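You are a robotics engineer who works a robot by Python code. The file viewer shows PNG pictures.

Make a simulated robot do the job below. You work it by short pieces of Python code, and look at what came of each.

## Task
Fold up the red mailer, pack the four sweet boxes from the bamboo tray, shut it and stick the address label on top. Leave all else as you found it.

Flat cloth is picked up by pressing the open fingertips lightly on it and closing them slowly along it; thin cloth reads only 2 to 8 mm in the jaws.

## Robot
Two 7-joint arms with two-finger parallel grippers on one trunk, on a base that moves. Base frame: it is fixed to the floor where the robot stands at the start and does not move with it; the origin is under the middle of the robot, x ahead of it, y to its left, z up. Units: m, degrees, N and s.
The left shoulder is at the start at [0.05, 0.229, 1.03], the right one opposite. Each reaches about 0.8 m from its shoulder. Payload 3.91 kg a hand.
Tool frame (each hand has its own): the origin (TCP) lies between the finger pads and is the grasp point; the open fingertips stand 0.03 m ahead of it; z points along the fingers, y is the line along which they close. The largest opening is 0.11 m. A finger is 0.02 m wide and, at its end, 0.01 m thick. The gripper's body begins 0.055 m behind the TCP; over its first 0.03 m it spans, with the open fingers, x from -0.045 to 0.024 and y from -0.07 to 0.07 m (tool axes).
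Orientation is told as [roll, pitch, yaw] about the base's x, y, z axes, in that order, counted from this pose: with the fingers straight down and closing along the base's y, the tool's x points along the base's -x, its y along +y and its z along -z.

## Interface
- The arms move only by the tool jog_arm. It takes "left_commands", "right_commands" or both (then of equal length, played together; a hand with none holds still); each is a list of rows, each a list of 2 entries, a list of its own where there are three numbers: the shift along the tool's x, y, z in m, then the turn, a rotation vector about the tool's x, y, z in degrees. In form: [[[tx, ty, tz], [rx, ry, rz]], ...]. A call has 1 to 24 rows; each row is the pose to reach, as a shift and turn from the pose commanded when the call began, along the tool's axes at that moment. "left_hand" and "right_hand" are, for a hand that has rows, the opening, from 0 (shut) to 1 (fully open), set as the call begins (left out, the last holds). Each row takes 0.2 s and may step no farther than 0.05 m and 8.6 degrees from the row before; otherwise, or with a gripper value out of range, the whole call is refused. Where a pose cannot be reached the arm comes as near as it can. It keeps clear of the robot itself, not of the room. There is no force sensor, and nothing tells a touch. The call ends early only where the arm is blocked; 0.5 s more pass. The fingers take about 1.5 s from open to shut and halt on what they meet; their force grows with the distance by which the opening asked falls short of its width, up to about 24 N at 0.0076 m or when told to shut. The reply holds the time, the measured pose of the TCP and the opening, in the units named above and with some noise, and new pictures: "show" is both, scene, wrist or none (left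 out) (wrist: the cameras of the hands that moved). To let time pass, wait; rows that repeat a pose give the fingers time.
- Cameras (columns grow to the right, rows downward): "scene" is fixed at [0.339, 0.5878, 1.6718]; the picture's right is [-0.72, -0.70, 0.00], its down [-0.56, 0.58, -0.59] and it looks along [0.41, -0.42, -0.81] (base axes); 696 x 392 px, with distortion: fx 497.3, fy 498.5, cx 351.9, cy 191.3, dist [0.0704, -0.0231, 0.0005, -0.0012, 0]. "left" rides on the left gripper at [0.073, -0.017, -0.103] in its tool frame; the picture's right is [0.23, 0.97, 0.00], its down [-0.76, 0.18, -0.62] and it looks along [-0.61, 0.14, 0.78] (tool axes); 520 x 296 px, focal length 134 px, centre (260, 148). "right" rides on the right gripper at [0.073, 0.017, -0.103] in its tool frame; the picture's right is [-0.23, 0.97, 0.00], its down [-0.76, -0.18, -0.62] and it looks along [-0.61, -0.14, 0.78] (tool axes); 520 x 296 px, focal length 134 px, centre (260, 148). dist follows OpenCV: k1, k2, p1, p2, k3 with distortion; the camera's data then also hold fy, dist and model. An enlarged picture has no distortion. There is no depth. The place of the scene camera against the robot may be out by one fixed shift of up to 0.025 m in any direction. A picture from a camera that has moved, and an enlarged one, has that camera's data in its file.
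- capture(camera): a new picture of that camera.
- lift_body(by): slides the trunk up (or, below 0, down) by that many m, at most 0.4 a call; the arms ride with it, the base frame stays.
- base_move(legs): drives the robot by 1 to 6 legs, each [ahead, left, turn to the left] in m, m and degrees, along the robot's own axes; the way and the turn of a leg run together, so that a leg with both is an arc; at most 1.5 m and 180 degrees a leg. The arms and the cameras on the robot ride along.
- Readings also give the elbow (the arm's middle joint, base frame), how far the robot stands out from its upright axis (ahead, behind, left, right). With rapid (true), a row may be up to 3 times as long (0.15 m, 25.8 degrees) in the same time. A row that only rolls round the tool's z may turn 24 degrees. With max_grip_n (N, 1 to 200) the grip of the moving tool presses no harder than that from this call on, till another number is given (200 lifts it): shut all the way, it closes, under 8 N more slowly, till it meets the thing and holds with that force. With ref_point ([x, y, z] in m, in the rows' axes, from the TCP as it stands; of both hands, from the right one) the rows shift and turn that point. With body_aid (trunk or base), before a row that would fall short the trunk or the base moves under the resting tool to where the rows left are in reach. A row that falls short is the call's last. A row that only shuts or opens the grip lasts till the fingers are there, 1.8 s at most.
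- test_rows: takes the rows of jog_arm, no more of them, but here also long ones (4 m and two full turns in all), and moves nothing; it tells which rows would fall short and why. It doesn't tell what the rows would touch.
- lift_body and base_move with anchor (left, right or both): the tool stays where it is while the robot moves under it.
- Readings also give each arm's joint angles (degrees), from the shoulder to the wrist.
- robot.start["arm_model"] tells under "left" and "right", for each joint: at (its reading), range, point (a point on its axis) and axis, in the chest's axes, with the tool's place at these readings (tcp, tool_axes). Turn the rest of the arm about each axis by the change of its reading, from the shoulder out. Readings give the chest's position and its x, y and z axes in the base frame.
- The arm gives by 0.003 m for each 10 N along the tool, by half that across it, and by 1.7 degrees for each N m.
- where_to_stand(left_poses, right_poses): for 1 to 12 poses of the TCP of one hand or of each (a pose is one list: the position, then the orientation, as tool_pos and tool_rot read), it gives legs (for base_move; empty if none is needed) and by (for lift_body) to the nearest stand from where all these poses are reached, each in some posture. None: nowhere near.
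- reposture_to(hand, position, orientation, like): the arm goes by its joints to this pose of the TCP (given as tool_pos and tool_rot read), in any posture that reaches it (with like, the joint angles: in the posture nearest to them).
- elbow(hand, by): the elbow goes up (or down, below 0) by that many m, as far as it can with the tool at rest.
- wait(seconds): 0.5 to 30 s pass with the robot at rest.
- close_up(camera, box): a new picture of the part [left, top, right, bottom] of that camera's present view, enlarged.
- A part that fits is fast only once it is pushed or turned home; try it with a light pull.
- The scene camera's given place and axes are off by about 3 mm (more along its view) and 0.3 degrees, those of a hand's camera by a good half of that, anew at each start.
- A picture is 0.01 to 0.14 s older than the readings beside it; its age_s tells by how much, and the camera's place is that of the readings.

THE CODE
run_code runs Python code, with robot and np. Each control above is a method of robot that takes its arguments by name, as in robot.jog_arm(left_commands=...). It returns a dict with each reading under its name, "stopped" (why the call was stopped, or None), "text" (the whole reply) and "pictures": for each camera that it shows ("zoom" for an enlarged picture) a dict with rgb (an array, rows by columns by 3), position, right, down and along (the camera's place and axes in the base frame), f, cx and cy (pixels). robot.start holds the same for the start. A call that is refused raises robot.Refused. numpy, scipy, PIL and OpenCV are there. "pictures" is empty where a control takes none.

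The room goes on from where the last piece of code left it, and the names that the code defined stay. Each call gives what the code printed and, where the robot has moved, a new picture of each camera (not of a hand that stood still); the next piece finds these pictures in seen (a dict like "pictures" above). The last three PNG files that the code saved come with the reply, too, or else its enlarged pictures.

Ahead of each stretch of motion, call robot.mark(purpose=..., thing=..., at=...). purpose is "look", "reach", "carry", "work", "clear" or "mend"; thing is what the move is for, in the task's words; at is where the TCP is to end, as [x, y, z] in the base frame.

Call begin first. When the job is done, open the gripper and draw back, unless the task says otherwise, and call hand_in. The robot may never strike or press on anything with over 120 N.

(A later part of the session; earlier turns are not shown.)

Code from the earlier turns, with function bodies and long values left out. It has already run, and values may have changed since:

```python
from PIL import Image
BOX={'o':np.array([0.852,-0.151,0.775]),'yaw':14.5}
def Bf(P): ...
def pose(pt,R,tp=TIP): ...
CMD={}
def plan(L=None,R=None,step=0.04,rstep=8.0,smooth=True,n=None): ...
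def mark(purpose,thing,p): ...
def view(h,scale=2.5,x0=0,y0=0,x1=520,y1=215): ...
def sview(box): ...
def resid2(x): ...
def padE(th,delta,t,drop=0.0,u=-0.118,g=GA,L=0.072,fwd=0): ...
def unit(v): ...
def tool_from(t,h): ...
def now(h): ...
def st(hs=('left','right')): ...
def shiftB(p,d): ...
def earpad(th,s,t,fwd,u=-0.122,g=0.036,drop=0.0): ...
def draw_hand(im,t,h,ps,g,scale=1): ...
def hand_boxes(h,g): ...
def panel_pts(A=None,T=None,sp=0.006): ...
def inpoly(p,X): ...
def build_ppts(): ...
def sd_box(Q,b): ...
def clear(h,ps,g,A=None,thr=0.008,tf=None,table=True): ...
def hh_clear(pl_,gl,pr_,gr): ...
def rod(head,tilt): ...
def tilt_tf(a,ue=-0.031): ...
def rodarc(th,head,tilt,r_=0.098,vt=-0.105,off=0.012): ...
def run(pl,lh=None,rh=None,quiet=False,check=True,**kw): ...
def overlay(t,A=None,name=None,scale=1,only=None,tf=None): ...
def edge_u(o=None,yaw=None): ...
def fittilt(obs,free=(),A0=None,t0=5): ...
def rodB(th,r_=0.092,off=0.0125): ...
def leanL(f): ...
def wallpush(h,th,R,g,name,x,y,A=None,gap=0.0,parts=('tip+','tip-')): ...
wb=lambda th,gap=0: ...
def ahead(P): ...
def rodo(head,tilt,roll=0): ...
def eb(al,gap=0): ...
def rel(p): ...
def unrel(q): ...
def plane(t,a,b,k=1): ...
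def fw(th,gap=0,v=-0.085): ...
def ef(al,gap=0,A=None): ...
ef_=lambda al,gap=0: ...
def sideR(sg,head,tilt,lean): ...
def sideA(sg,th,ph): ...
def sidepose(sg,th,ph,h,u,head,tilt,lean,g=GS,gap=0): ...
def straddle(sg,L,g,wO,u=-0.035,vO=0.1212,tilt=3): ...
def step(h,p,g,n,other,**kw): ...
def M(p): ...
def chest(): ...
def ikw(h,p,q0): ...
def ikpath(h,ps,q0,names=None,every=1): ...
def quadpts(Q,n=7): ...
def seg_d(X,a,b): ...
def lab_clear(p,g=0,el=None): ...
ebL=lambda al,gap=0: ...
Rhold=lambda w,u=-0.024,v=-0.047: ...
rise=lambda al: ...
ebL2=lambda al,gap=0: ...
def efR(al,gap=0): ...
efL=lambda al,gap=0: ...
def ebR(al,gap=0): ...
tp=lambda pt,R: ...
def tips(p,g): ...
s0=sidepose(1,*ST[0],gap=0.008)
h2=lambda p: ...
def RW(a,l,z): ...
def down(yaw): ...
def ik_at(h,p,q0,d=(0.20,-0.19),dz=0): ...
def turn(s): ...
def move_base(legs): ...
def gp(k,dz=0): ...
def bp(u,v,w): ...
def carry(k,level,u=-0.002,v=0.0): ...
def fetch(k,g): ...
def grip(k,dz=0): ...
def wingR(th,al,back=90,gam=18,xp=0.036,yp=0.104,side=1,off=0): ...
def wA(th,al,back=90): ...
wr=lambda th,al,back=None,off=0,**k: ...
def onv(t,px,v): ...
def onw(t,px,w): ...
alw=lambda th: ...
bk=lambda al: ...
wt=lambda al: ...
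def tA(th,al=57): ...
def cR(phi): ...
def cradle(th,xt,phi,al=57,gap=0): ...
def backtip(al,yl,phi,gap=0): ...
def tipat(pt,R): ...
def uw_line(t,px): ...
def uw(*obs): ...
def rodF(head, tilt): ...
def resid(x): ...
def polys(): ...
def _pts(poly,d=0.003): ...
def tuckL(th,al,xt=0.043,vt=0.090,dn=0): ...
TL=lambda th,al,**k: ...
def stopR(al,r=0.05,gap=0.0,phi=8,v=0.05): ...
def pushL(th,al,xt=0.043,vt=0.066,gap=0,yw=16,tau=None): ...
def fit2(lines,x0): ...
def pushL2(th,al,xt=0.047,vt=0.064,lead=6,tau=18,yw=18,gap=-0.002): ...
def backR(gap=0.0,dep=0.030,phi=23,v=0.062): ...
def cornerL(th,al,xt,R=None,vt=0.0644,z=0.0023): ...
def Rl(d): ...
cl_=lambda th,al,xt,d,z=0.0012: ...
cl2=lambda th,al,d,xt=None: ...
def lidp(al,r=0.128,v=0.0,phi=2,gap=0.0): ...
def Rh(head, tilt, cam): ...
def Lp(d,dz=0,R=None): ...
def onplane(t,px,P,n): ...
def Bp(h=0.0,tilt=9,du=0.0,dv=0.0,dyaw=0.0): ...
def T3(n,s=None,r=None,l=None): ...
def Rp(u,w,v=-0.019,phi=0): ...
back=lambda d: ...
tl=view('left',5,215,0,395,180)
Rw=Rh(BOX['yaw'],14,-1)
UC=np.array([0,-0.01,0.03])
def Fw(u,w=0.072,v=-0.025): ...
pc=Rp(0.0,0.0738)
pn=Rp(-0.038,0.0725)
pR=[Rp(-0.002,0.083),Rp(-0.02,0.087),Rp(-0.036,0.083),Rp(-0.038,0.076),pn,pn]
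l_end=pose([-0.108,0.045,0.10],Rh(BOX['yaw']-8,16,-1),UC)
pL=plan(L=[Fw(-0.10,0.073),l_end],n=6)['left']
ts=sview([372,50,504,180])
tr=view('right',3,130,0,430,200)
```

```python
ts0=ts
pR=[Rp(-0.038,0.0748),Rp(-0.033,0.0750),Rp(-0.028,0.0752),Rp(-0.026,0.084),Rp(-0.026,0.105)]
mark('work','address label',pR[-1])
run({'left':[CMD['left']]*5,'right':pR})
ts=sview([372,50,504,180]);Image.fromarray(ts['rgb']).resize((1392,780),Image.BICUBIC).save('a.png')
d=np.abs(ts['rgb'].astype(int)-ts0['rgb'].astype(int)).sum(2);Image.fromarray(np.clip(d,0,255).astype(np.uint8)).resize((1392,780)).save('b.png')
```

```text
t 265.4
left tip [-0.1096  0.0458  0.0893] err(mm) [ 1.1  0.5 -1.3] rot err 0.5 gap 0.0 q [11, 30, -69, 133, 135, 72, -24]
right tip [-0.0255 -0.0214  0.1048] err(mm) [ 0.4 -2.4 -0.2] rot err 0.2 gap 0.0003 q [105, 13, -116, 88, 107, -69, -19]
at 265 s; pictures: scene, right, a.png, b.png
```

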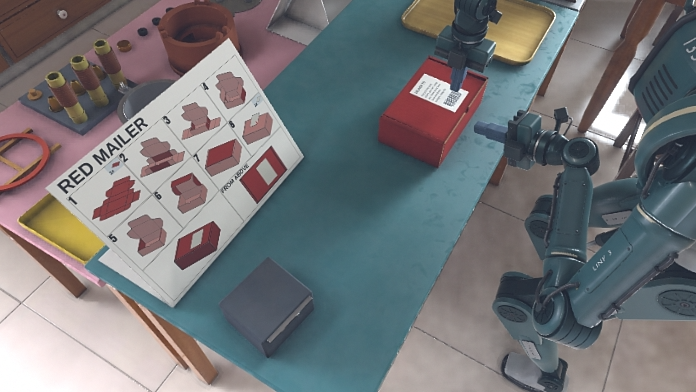

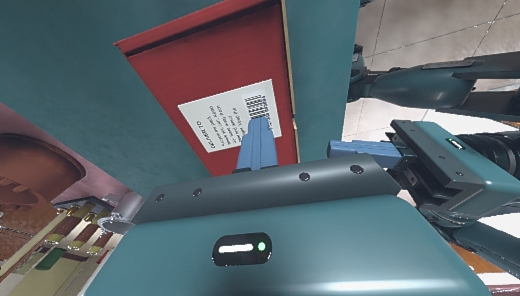

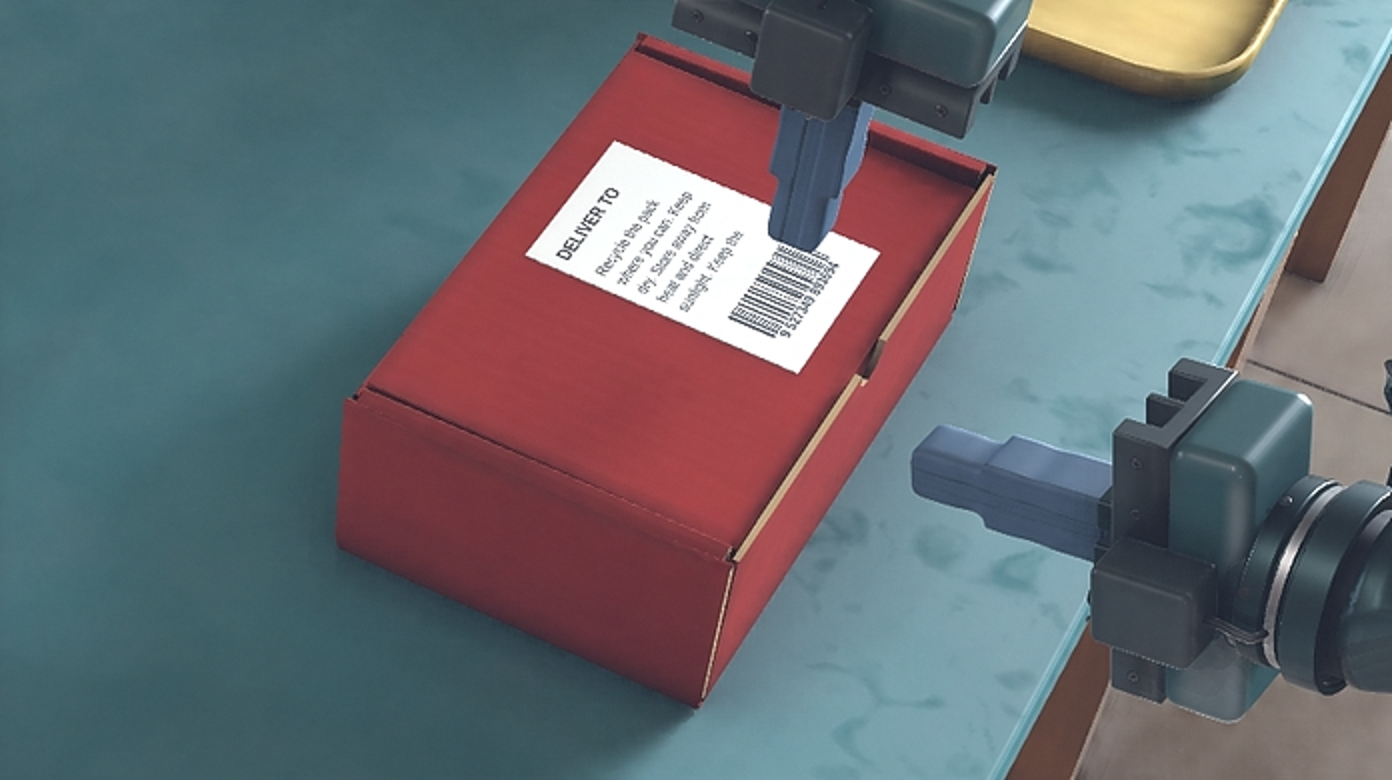

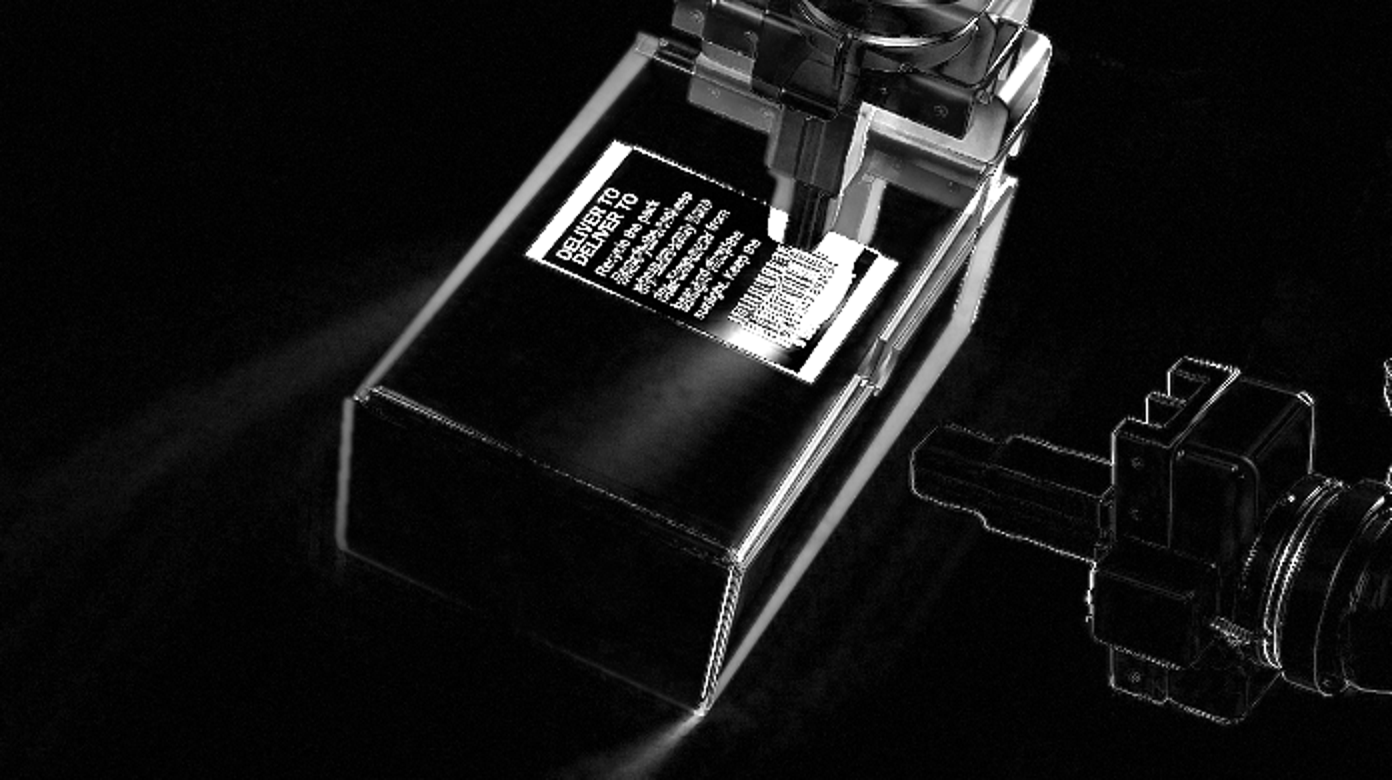

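```python
r_end=pose([-0.085,-0.11,0.235],cR(4));l_end=pose([-0.115,0.22,0.19],Rh(BOX['yaw']-22,22,-1))
pl=plan(R=[Rp(-0.035,0.17,v=-0.04),r_end],L=[pose([-0.115,0.12,0.14],Rh(BOX['yaw']-14,19,-1)),l_end],n=7)
for p,q in zip(pl['left'],pl['right']): print(clear('left',p,0.11,tA(90,92),thr=0.015),clear('right',q,0.11,tA(90,92),thr=0.015),hh_clear(p,0.11,q,0.11))
mark('clear','red mailer',r_end)
run(pl,lh=0.11,rh=0.11)
ts=sview([372,50,504,180]);Image.fromarray(ts['rgb']).resize((1392,780),Image.BICUBIC).save('a.png')
tr=view('right',3,100,20,400,200);Image.fromarray(tr['rgb']).save('b.png')
s0=robot.start['pictures']['scene']['rgb'];s1=robot.capture(camera='scene')['pictures']['scene']['rgb']
Image.fromarray(np.vstack([s0,s1,((s0.astype(int)+s1)//2).astype(np.uint8)])).save('c.png')
```

```text
[] [] (0.0599, 'fing-', 'carr+')
[] [] (0.0907, 'tip-', 'knob')
[] [] (0.124, 'tip-', 'knob')
[] [] (0.1638, 'tip-', 'knob')
[] [] (0.2077, 'cam', 'body')
[] [] (0.2481, 'cam', 'knob')
[] [] (0.2652, 'cam', 'knob')
Traceback (most recent call last):
  File "code206", line 5, in <module>
    run(pl,lh=0.11,rh=0.11)
    ~~~^^^^^^^^^^^^^^^^^^^^
  File "code39", line 7, in run
    if 'every row is in reach' not in t or 'fall short' in t: raise RuntimeError('not run: '+t)
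                                                              ^^^^^^^^^^^^^^^^^^^^^^^^^^^^^^^^^
RuntimeError: not run: left hand would fall short: row 3, 4, 5, 6, 7 (row 3: joint 4 at its end (1 is at the shoulder); short by 0.029 m and 2.0 degrees; the last pose is in reach with the trunk moved by 0.1 m; with body_aid the robot looks for a place from which the rows are in reach)
at 265 s; pictures: scene
```

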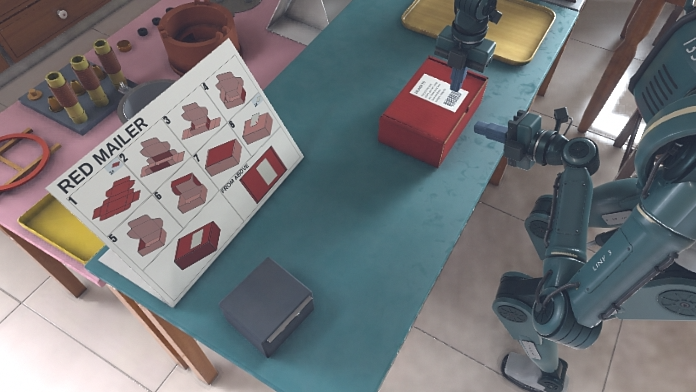

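```python
l_end=pose([-0.085,0.27,0.11],Rh(BOX['yaw']-12,10,-1))
pl=plan(R=[Rp(-0.035,0.17,v=-0.04),r_end],L=[pose([-0.105,0.15,0.092],Rh(BOX['yaw']-9,9,-1)),l_end],n=7)
for p,q in zip(pl['left'],pl['right']): print(clear('left',p,0.11,tA(90,92),thr=0.02),clear('right',q,0.11,tA(90,92),thr=0.015),hh_clear(p,0.11,q,0.11))
mark('clear','red mailer',r_end)
run(pl,lh=0.11,rh=0.11)
ts=sview([372,50,504,180]);Image.fromarray(ts['rgb']).resize((1392,780),Image.BICUBIC).save('a.png')
tr=view('right',3,100,20,400,200);Image.fromarray(tr['rgb']).save('b.png')
s0=robot.start['pictures']['scene']['rgb'];s1=robot.capture(camera='scene')['pictures']['scene']['rgb']
Image.fromarray(np.vstack([s0,s1,((s0.astype(int)+s1)//2).astype(np.uint8)])).save('c.png')
```

```text
[] [] (0.0691, 'fing-', 'carr+')
[] [] (0.1173, 'tip-', 'fing+')
[] [] (0.1625, 'cam', 'fing+')
[] [] (0.1959, 'cam', 'tip+')
[] [] (0.2379, 'cam', 'tip+')
[] [] (0.2862, 'cam', 'tip+')
[] [] (0.3094, 'cam', 'tip+')
t 267.2
left tip [-0.0825  0.2697  0.1106] err(mm) [ 2.5 -0.2  0.6] rot err 0.3 gap 0.1099 q [2, 82, -50, 133, 123, 43, 29]
right tip [-0.0826 -0.1141  0.2367] err(mm) [ 2.4 -4.1  1.7] rot err 0.1 gap 0.1099 q [124, 34, -110, 111, 112, -79, -16]
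at 267 s; pictures: scene, right, left, a.png, b.png, c.png
```

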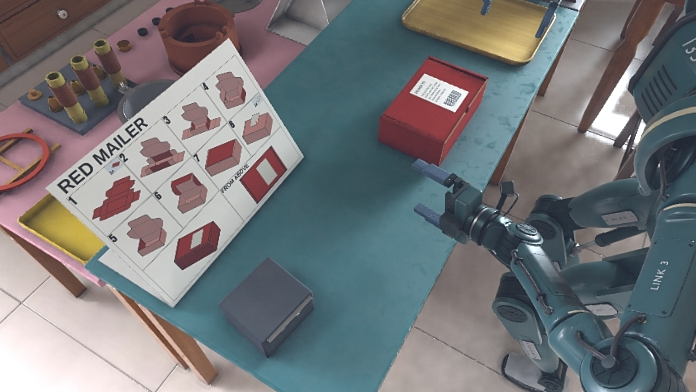

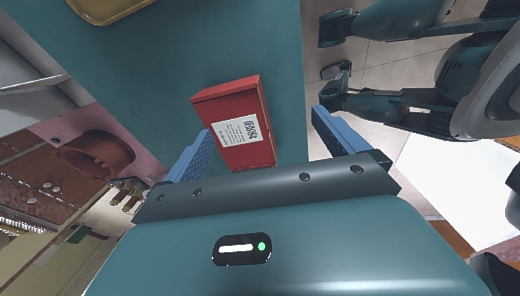

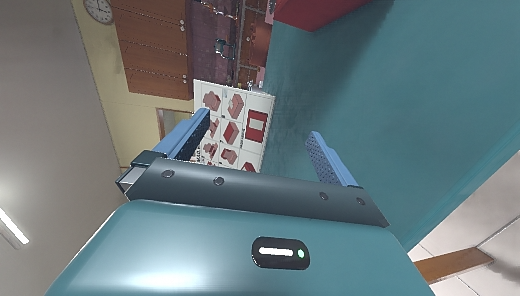

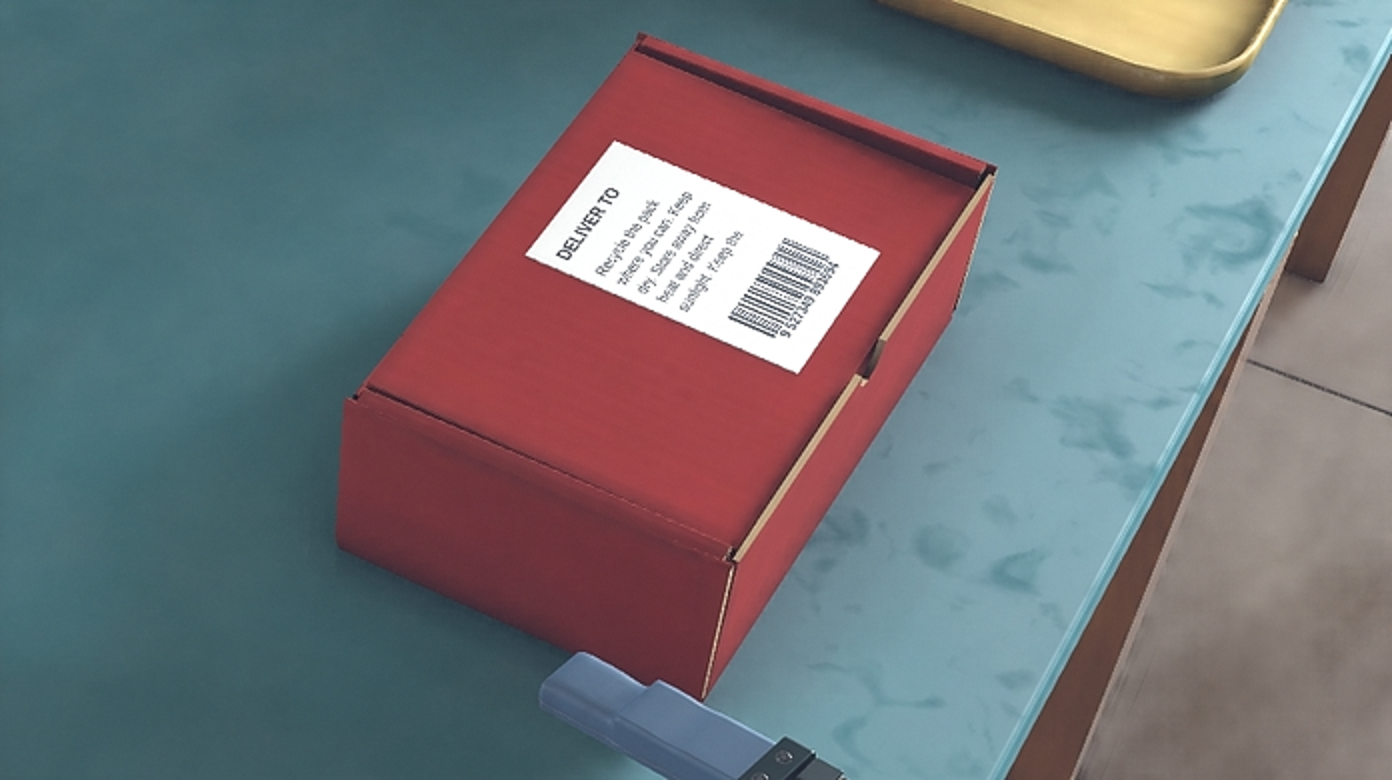

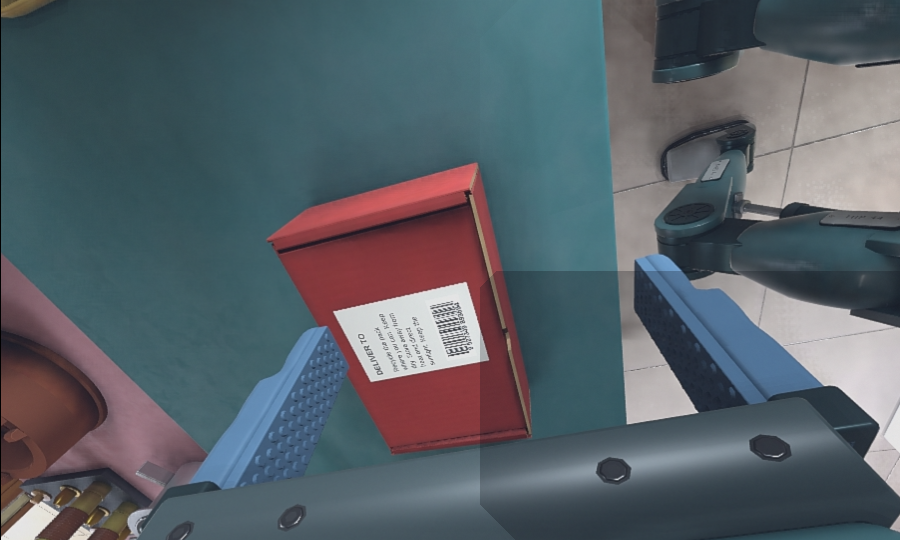

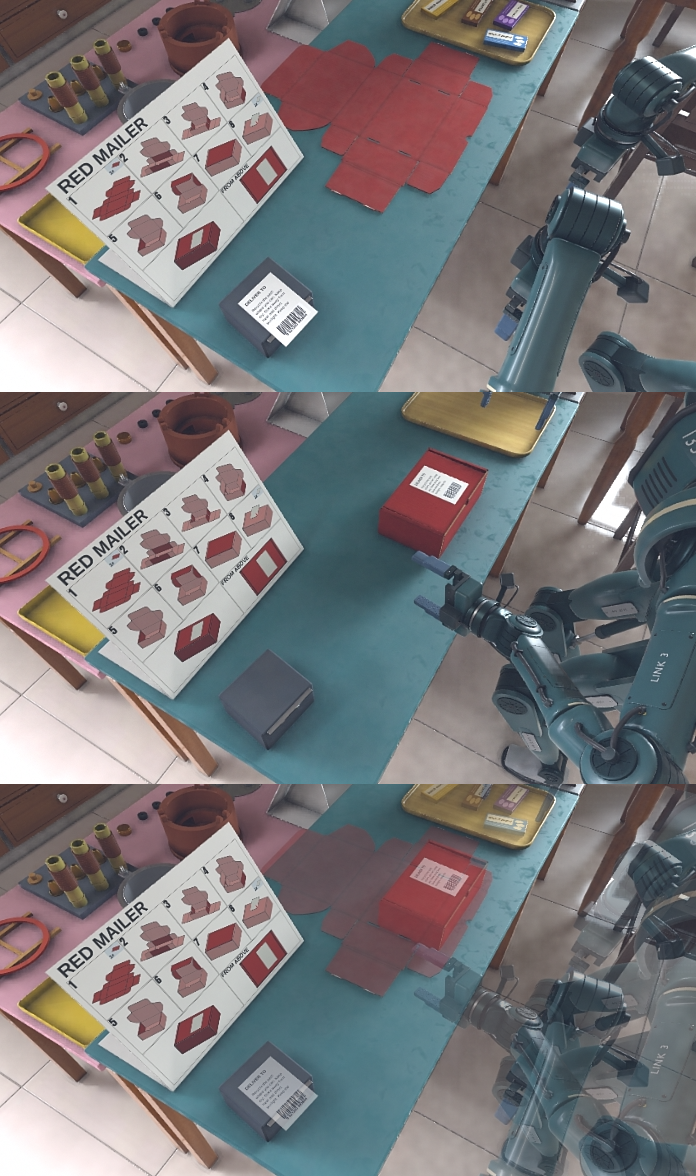

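```python
ts0=ts
robot.wait(seconds=3)
ts=sview([372,50,504,180])
d=np.abs(ts['rgb'].astype(int)-ts0['rgb'].astype(int)).sum(2)
Image.fromarray(np.hstack([ts['rgb'],np.repeat(np.clip(d,0,255).astype(np.uint8)[...,None],3,2)])).save('a.png')
Image.fromarray(np.hstack([s0[0:200,500:696],s1[0:200,500:696]])).resize((1176,600),Image.BICUBIC).save('b.png')
```

```text
at 270 s; pictures: scene, a.png, b.png
```

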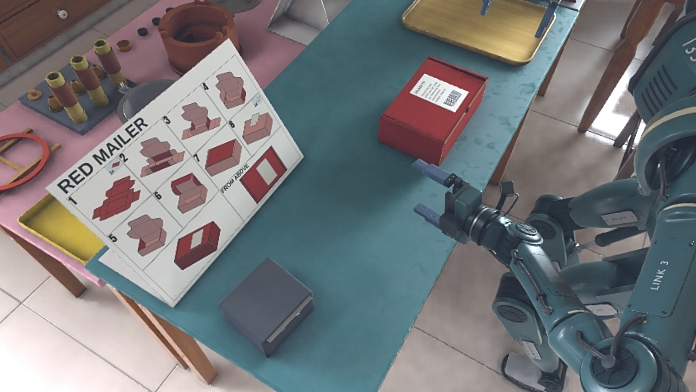

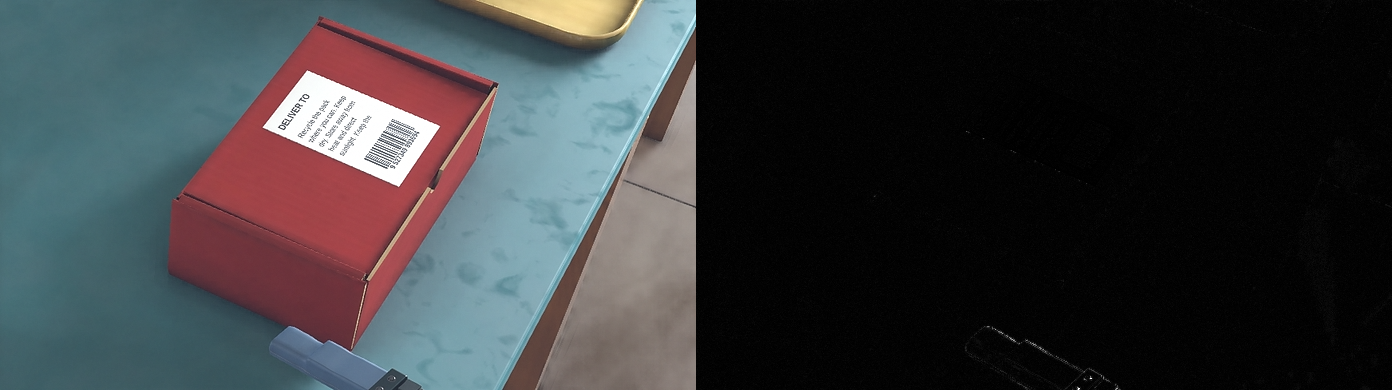

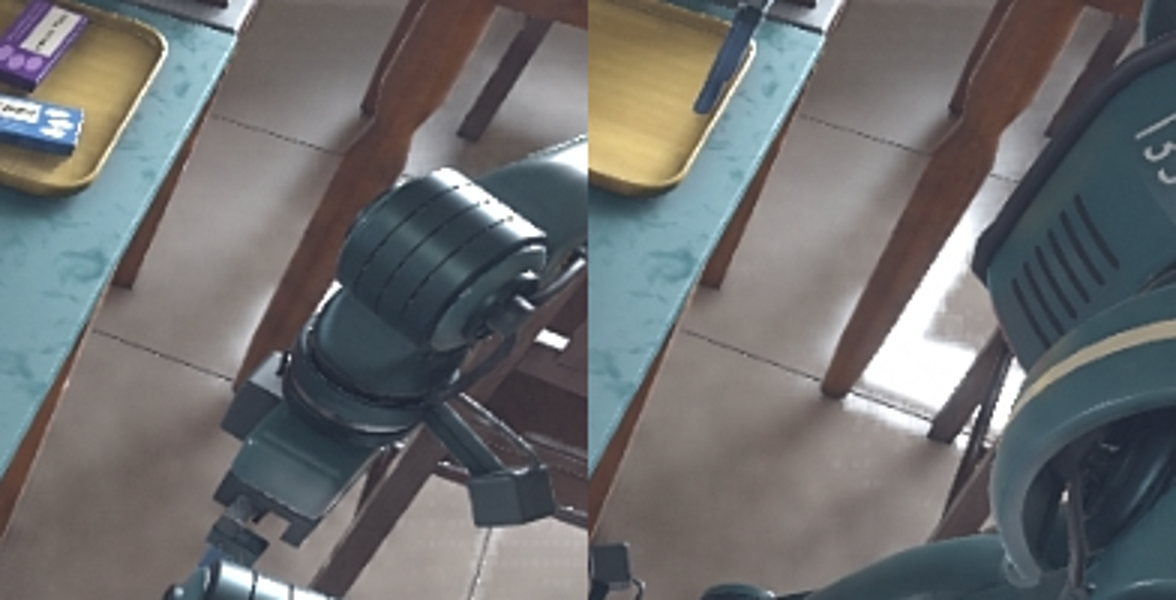

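Request:
hand_in()

```text
Handed in.
```

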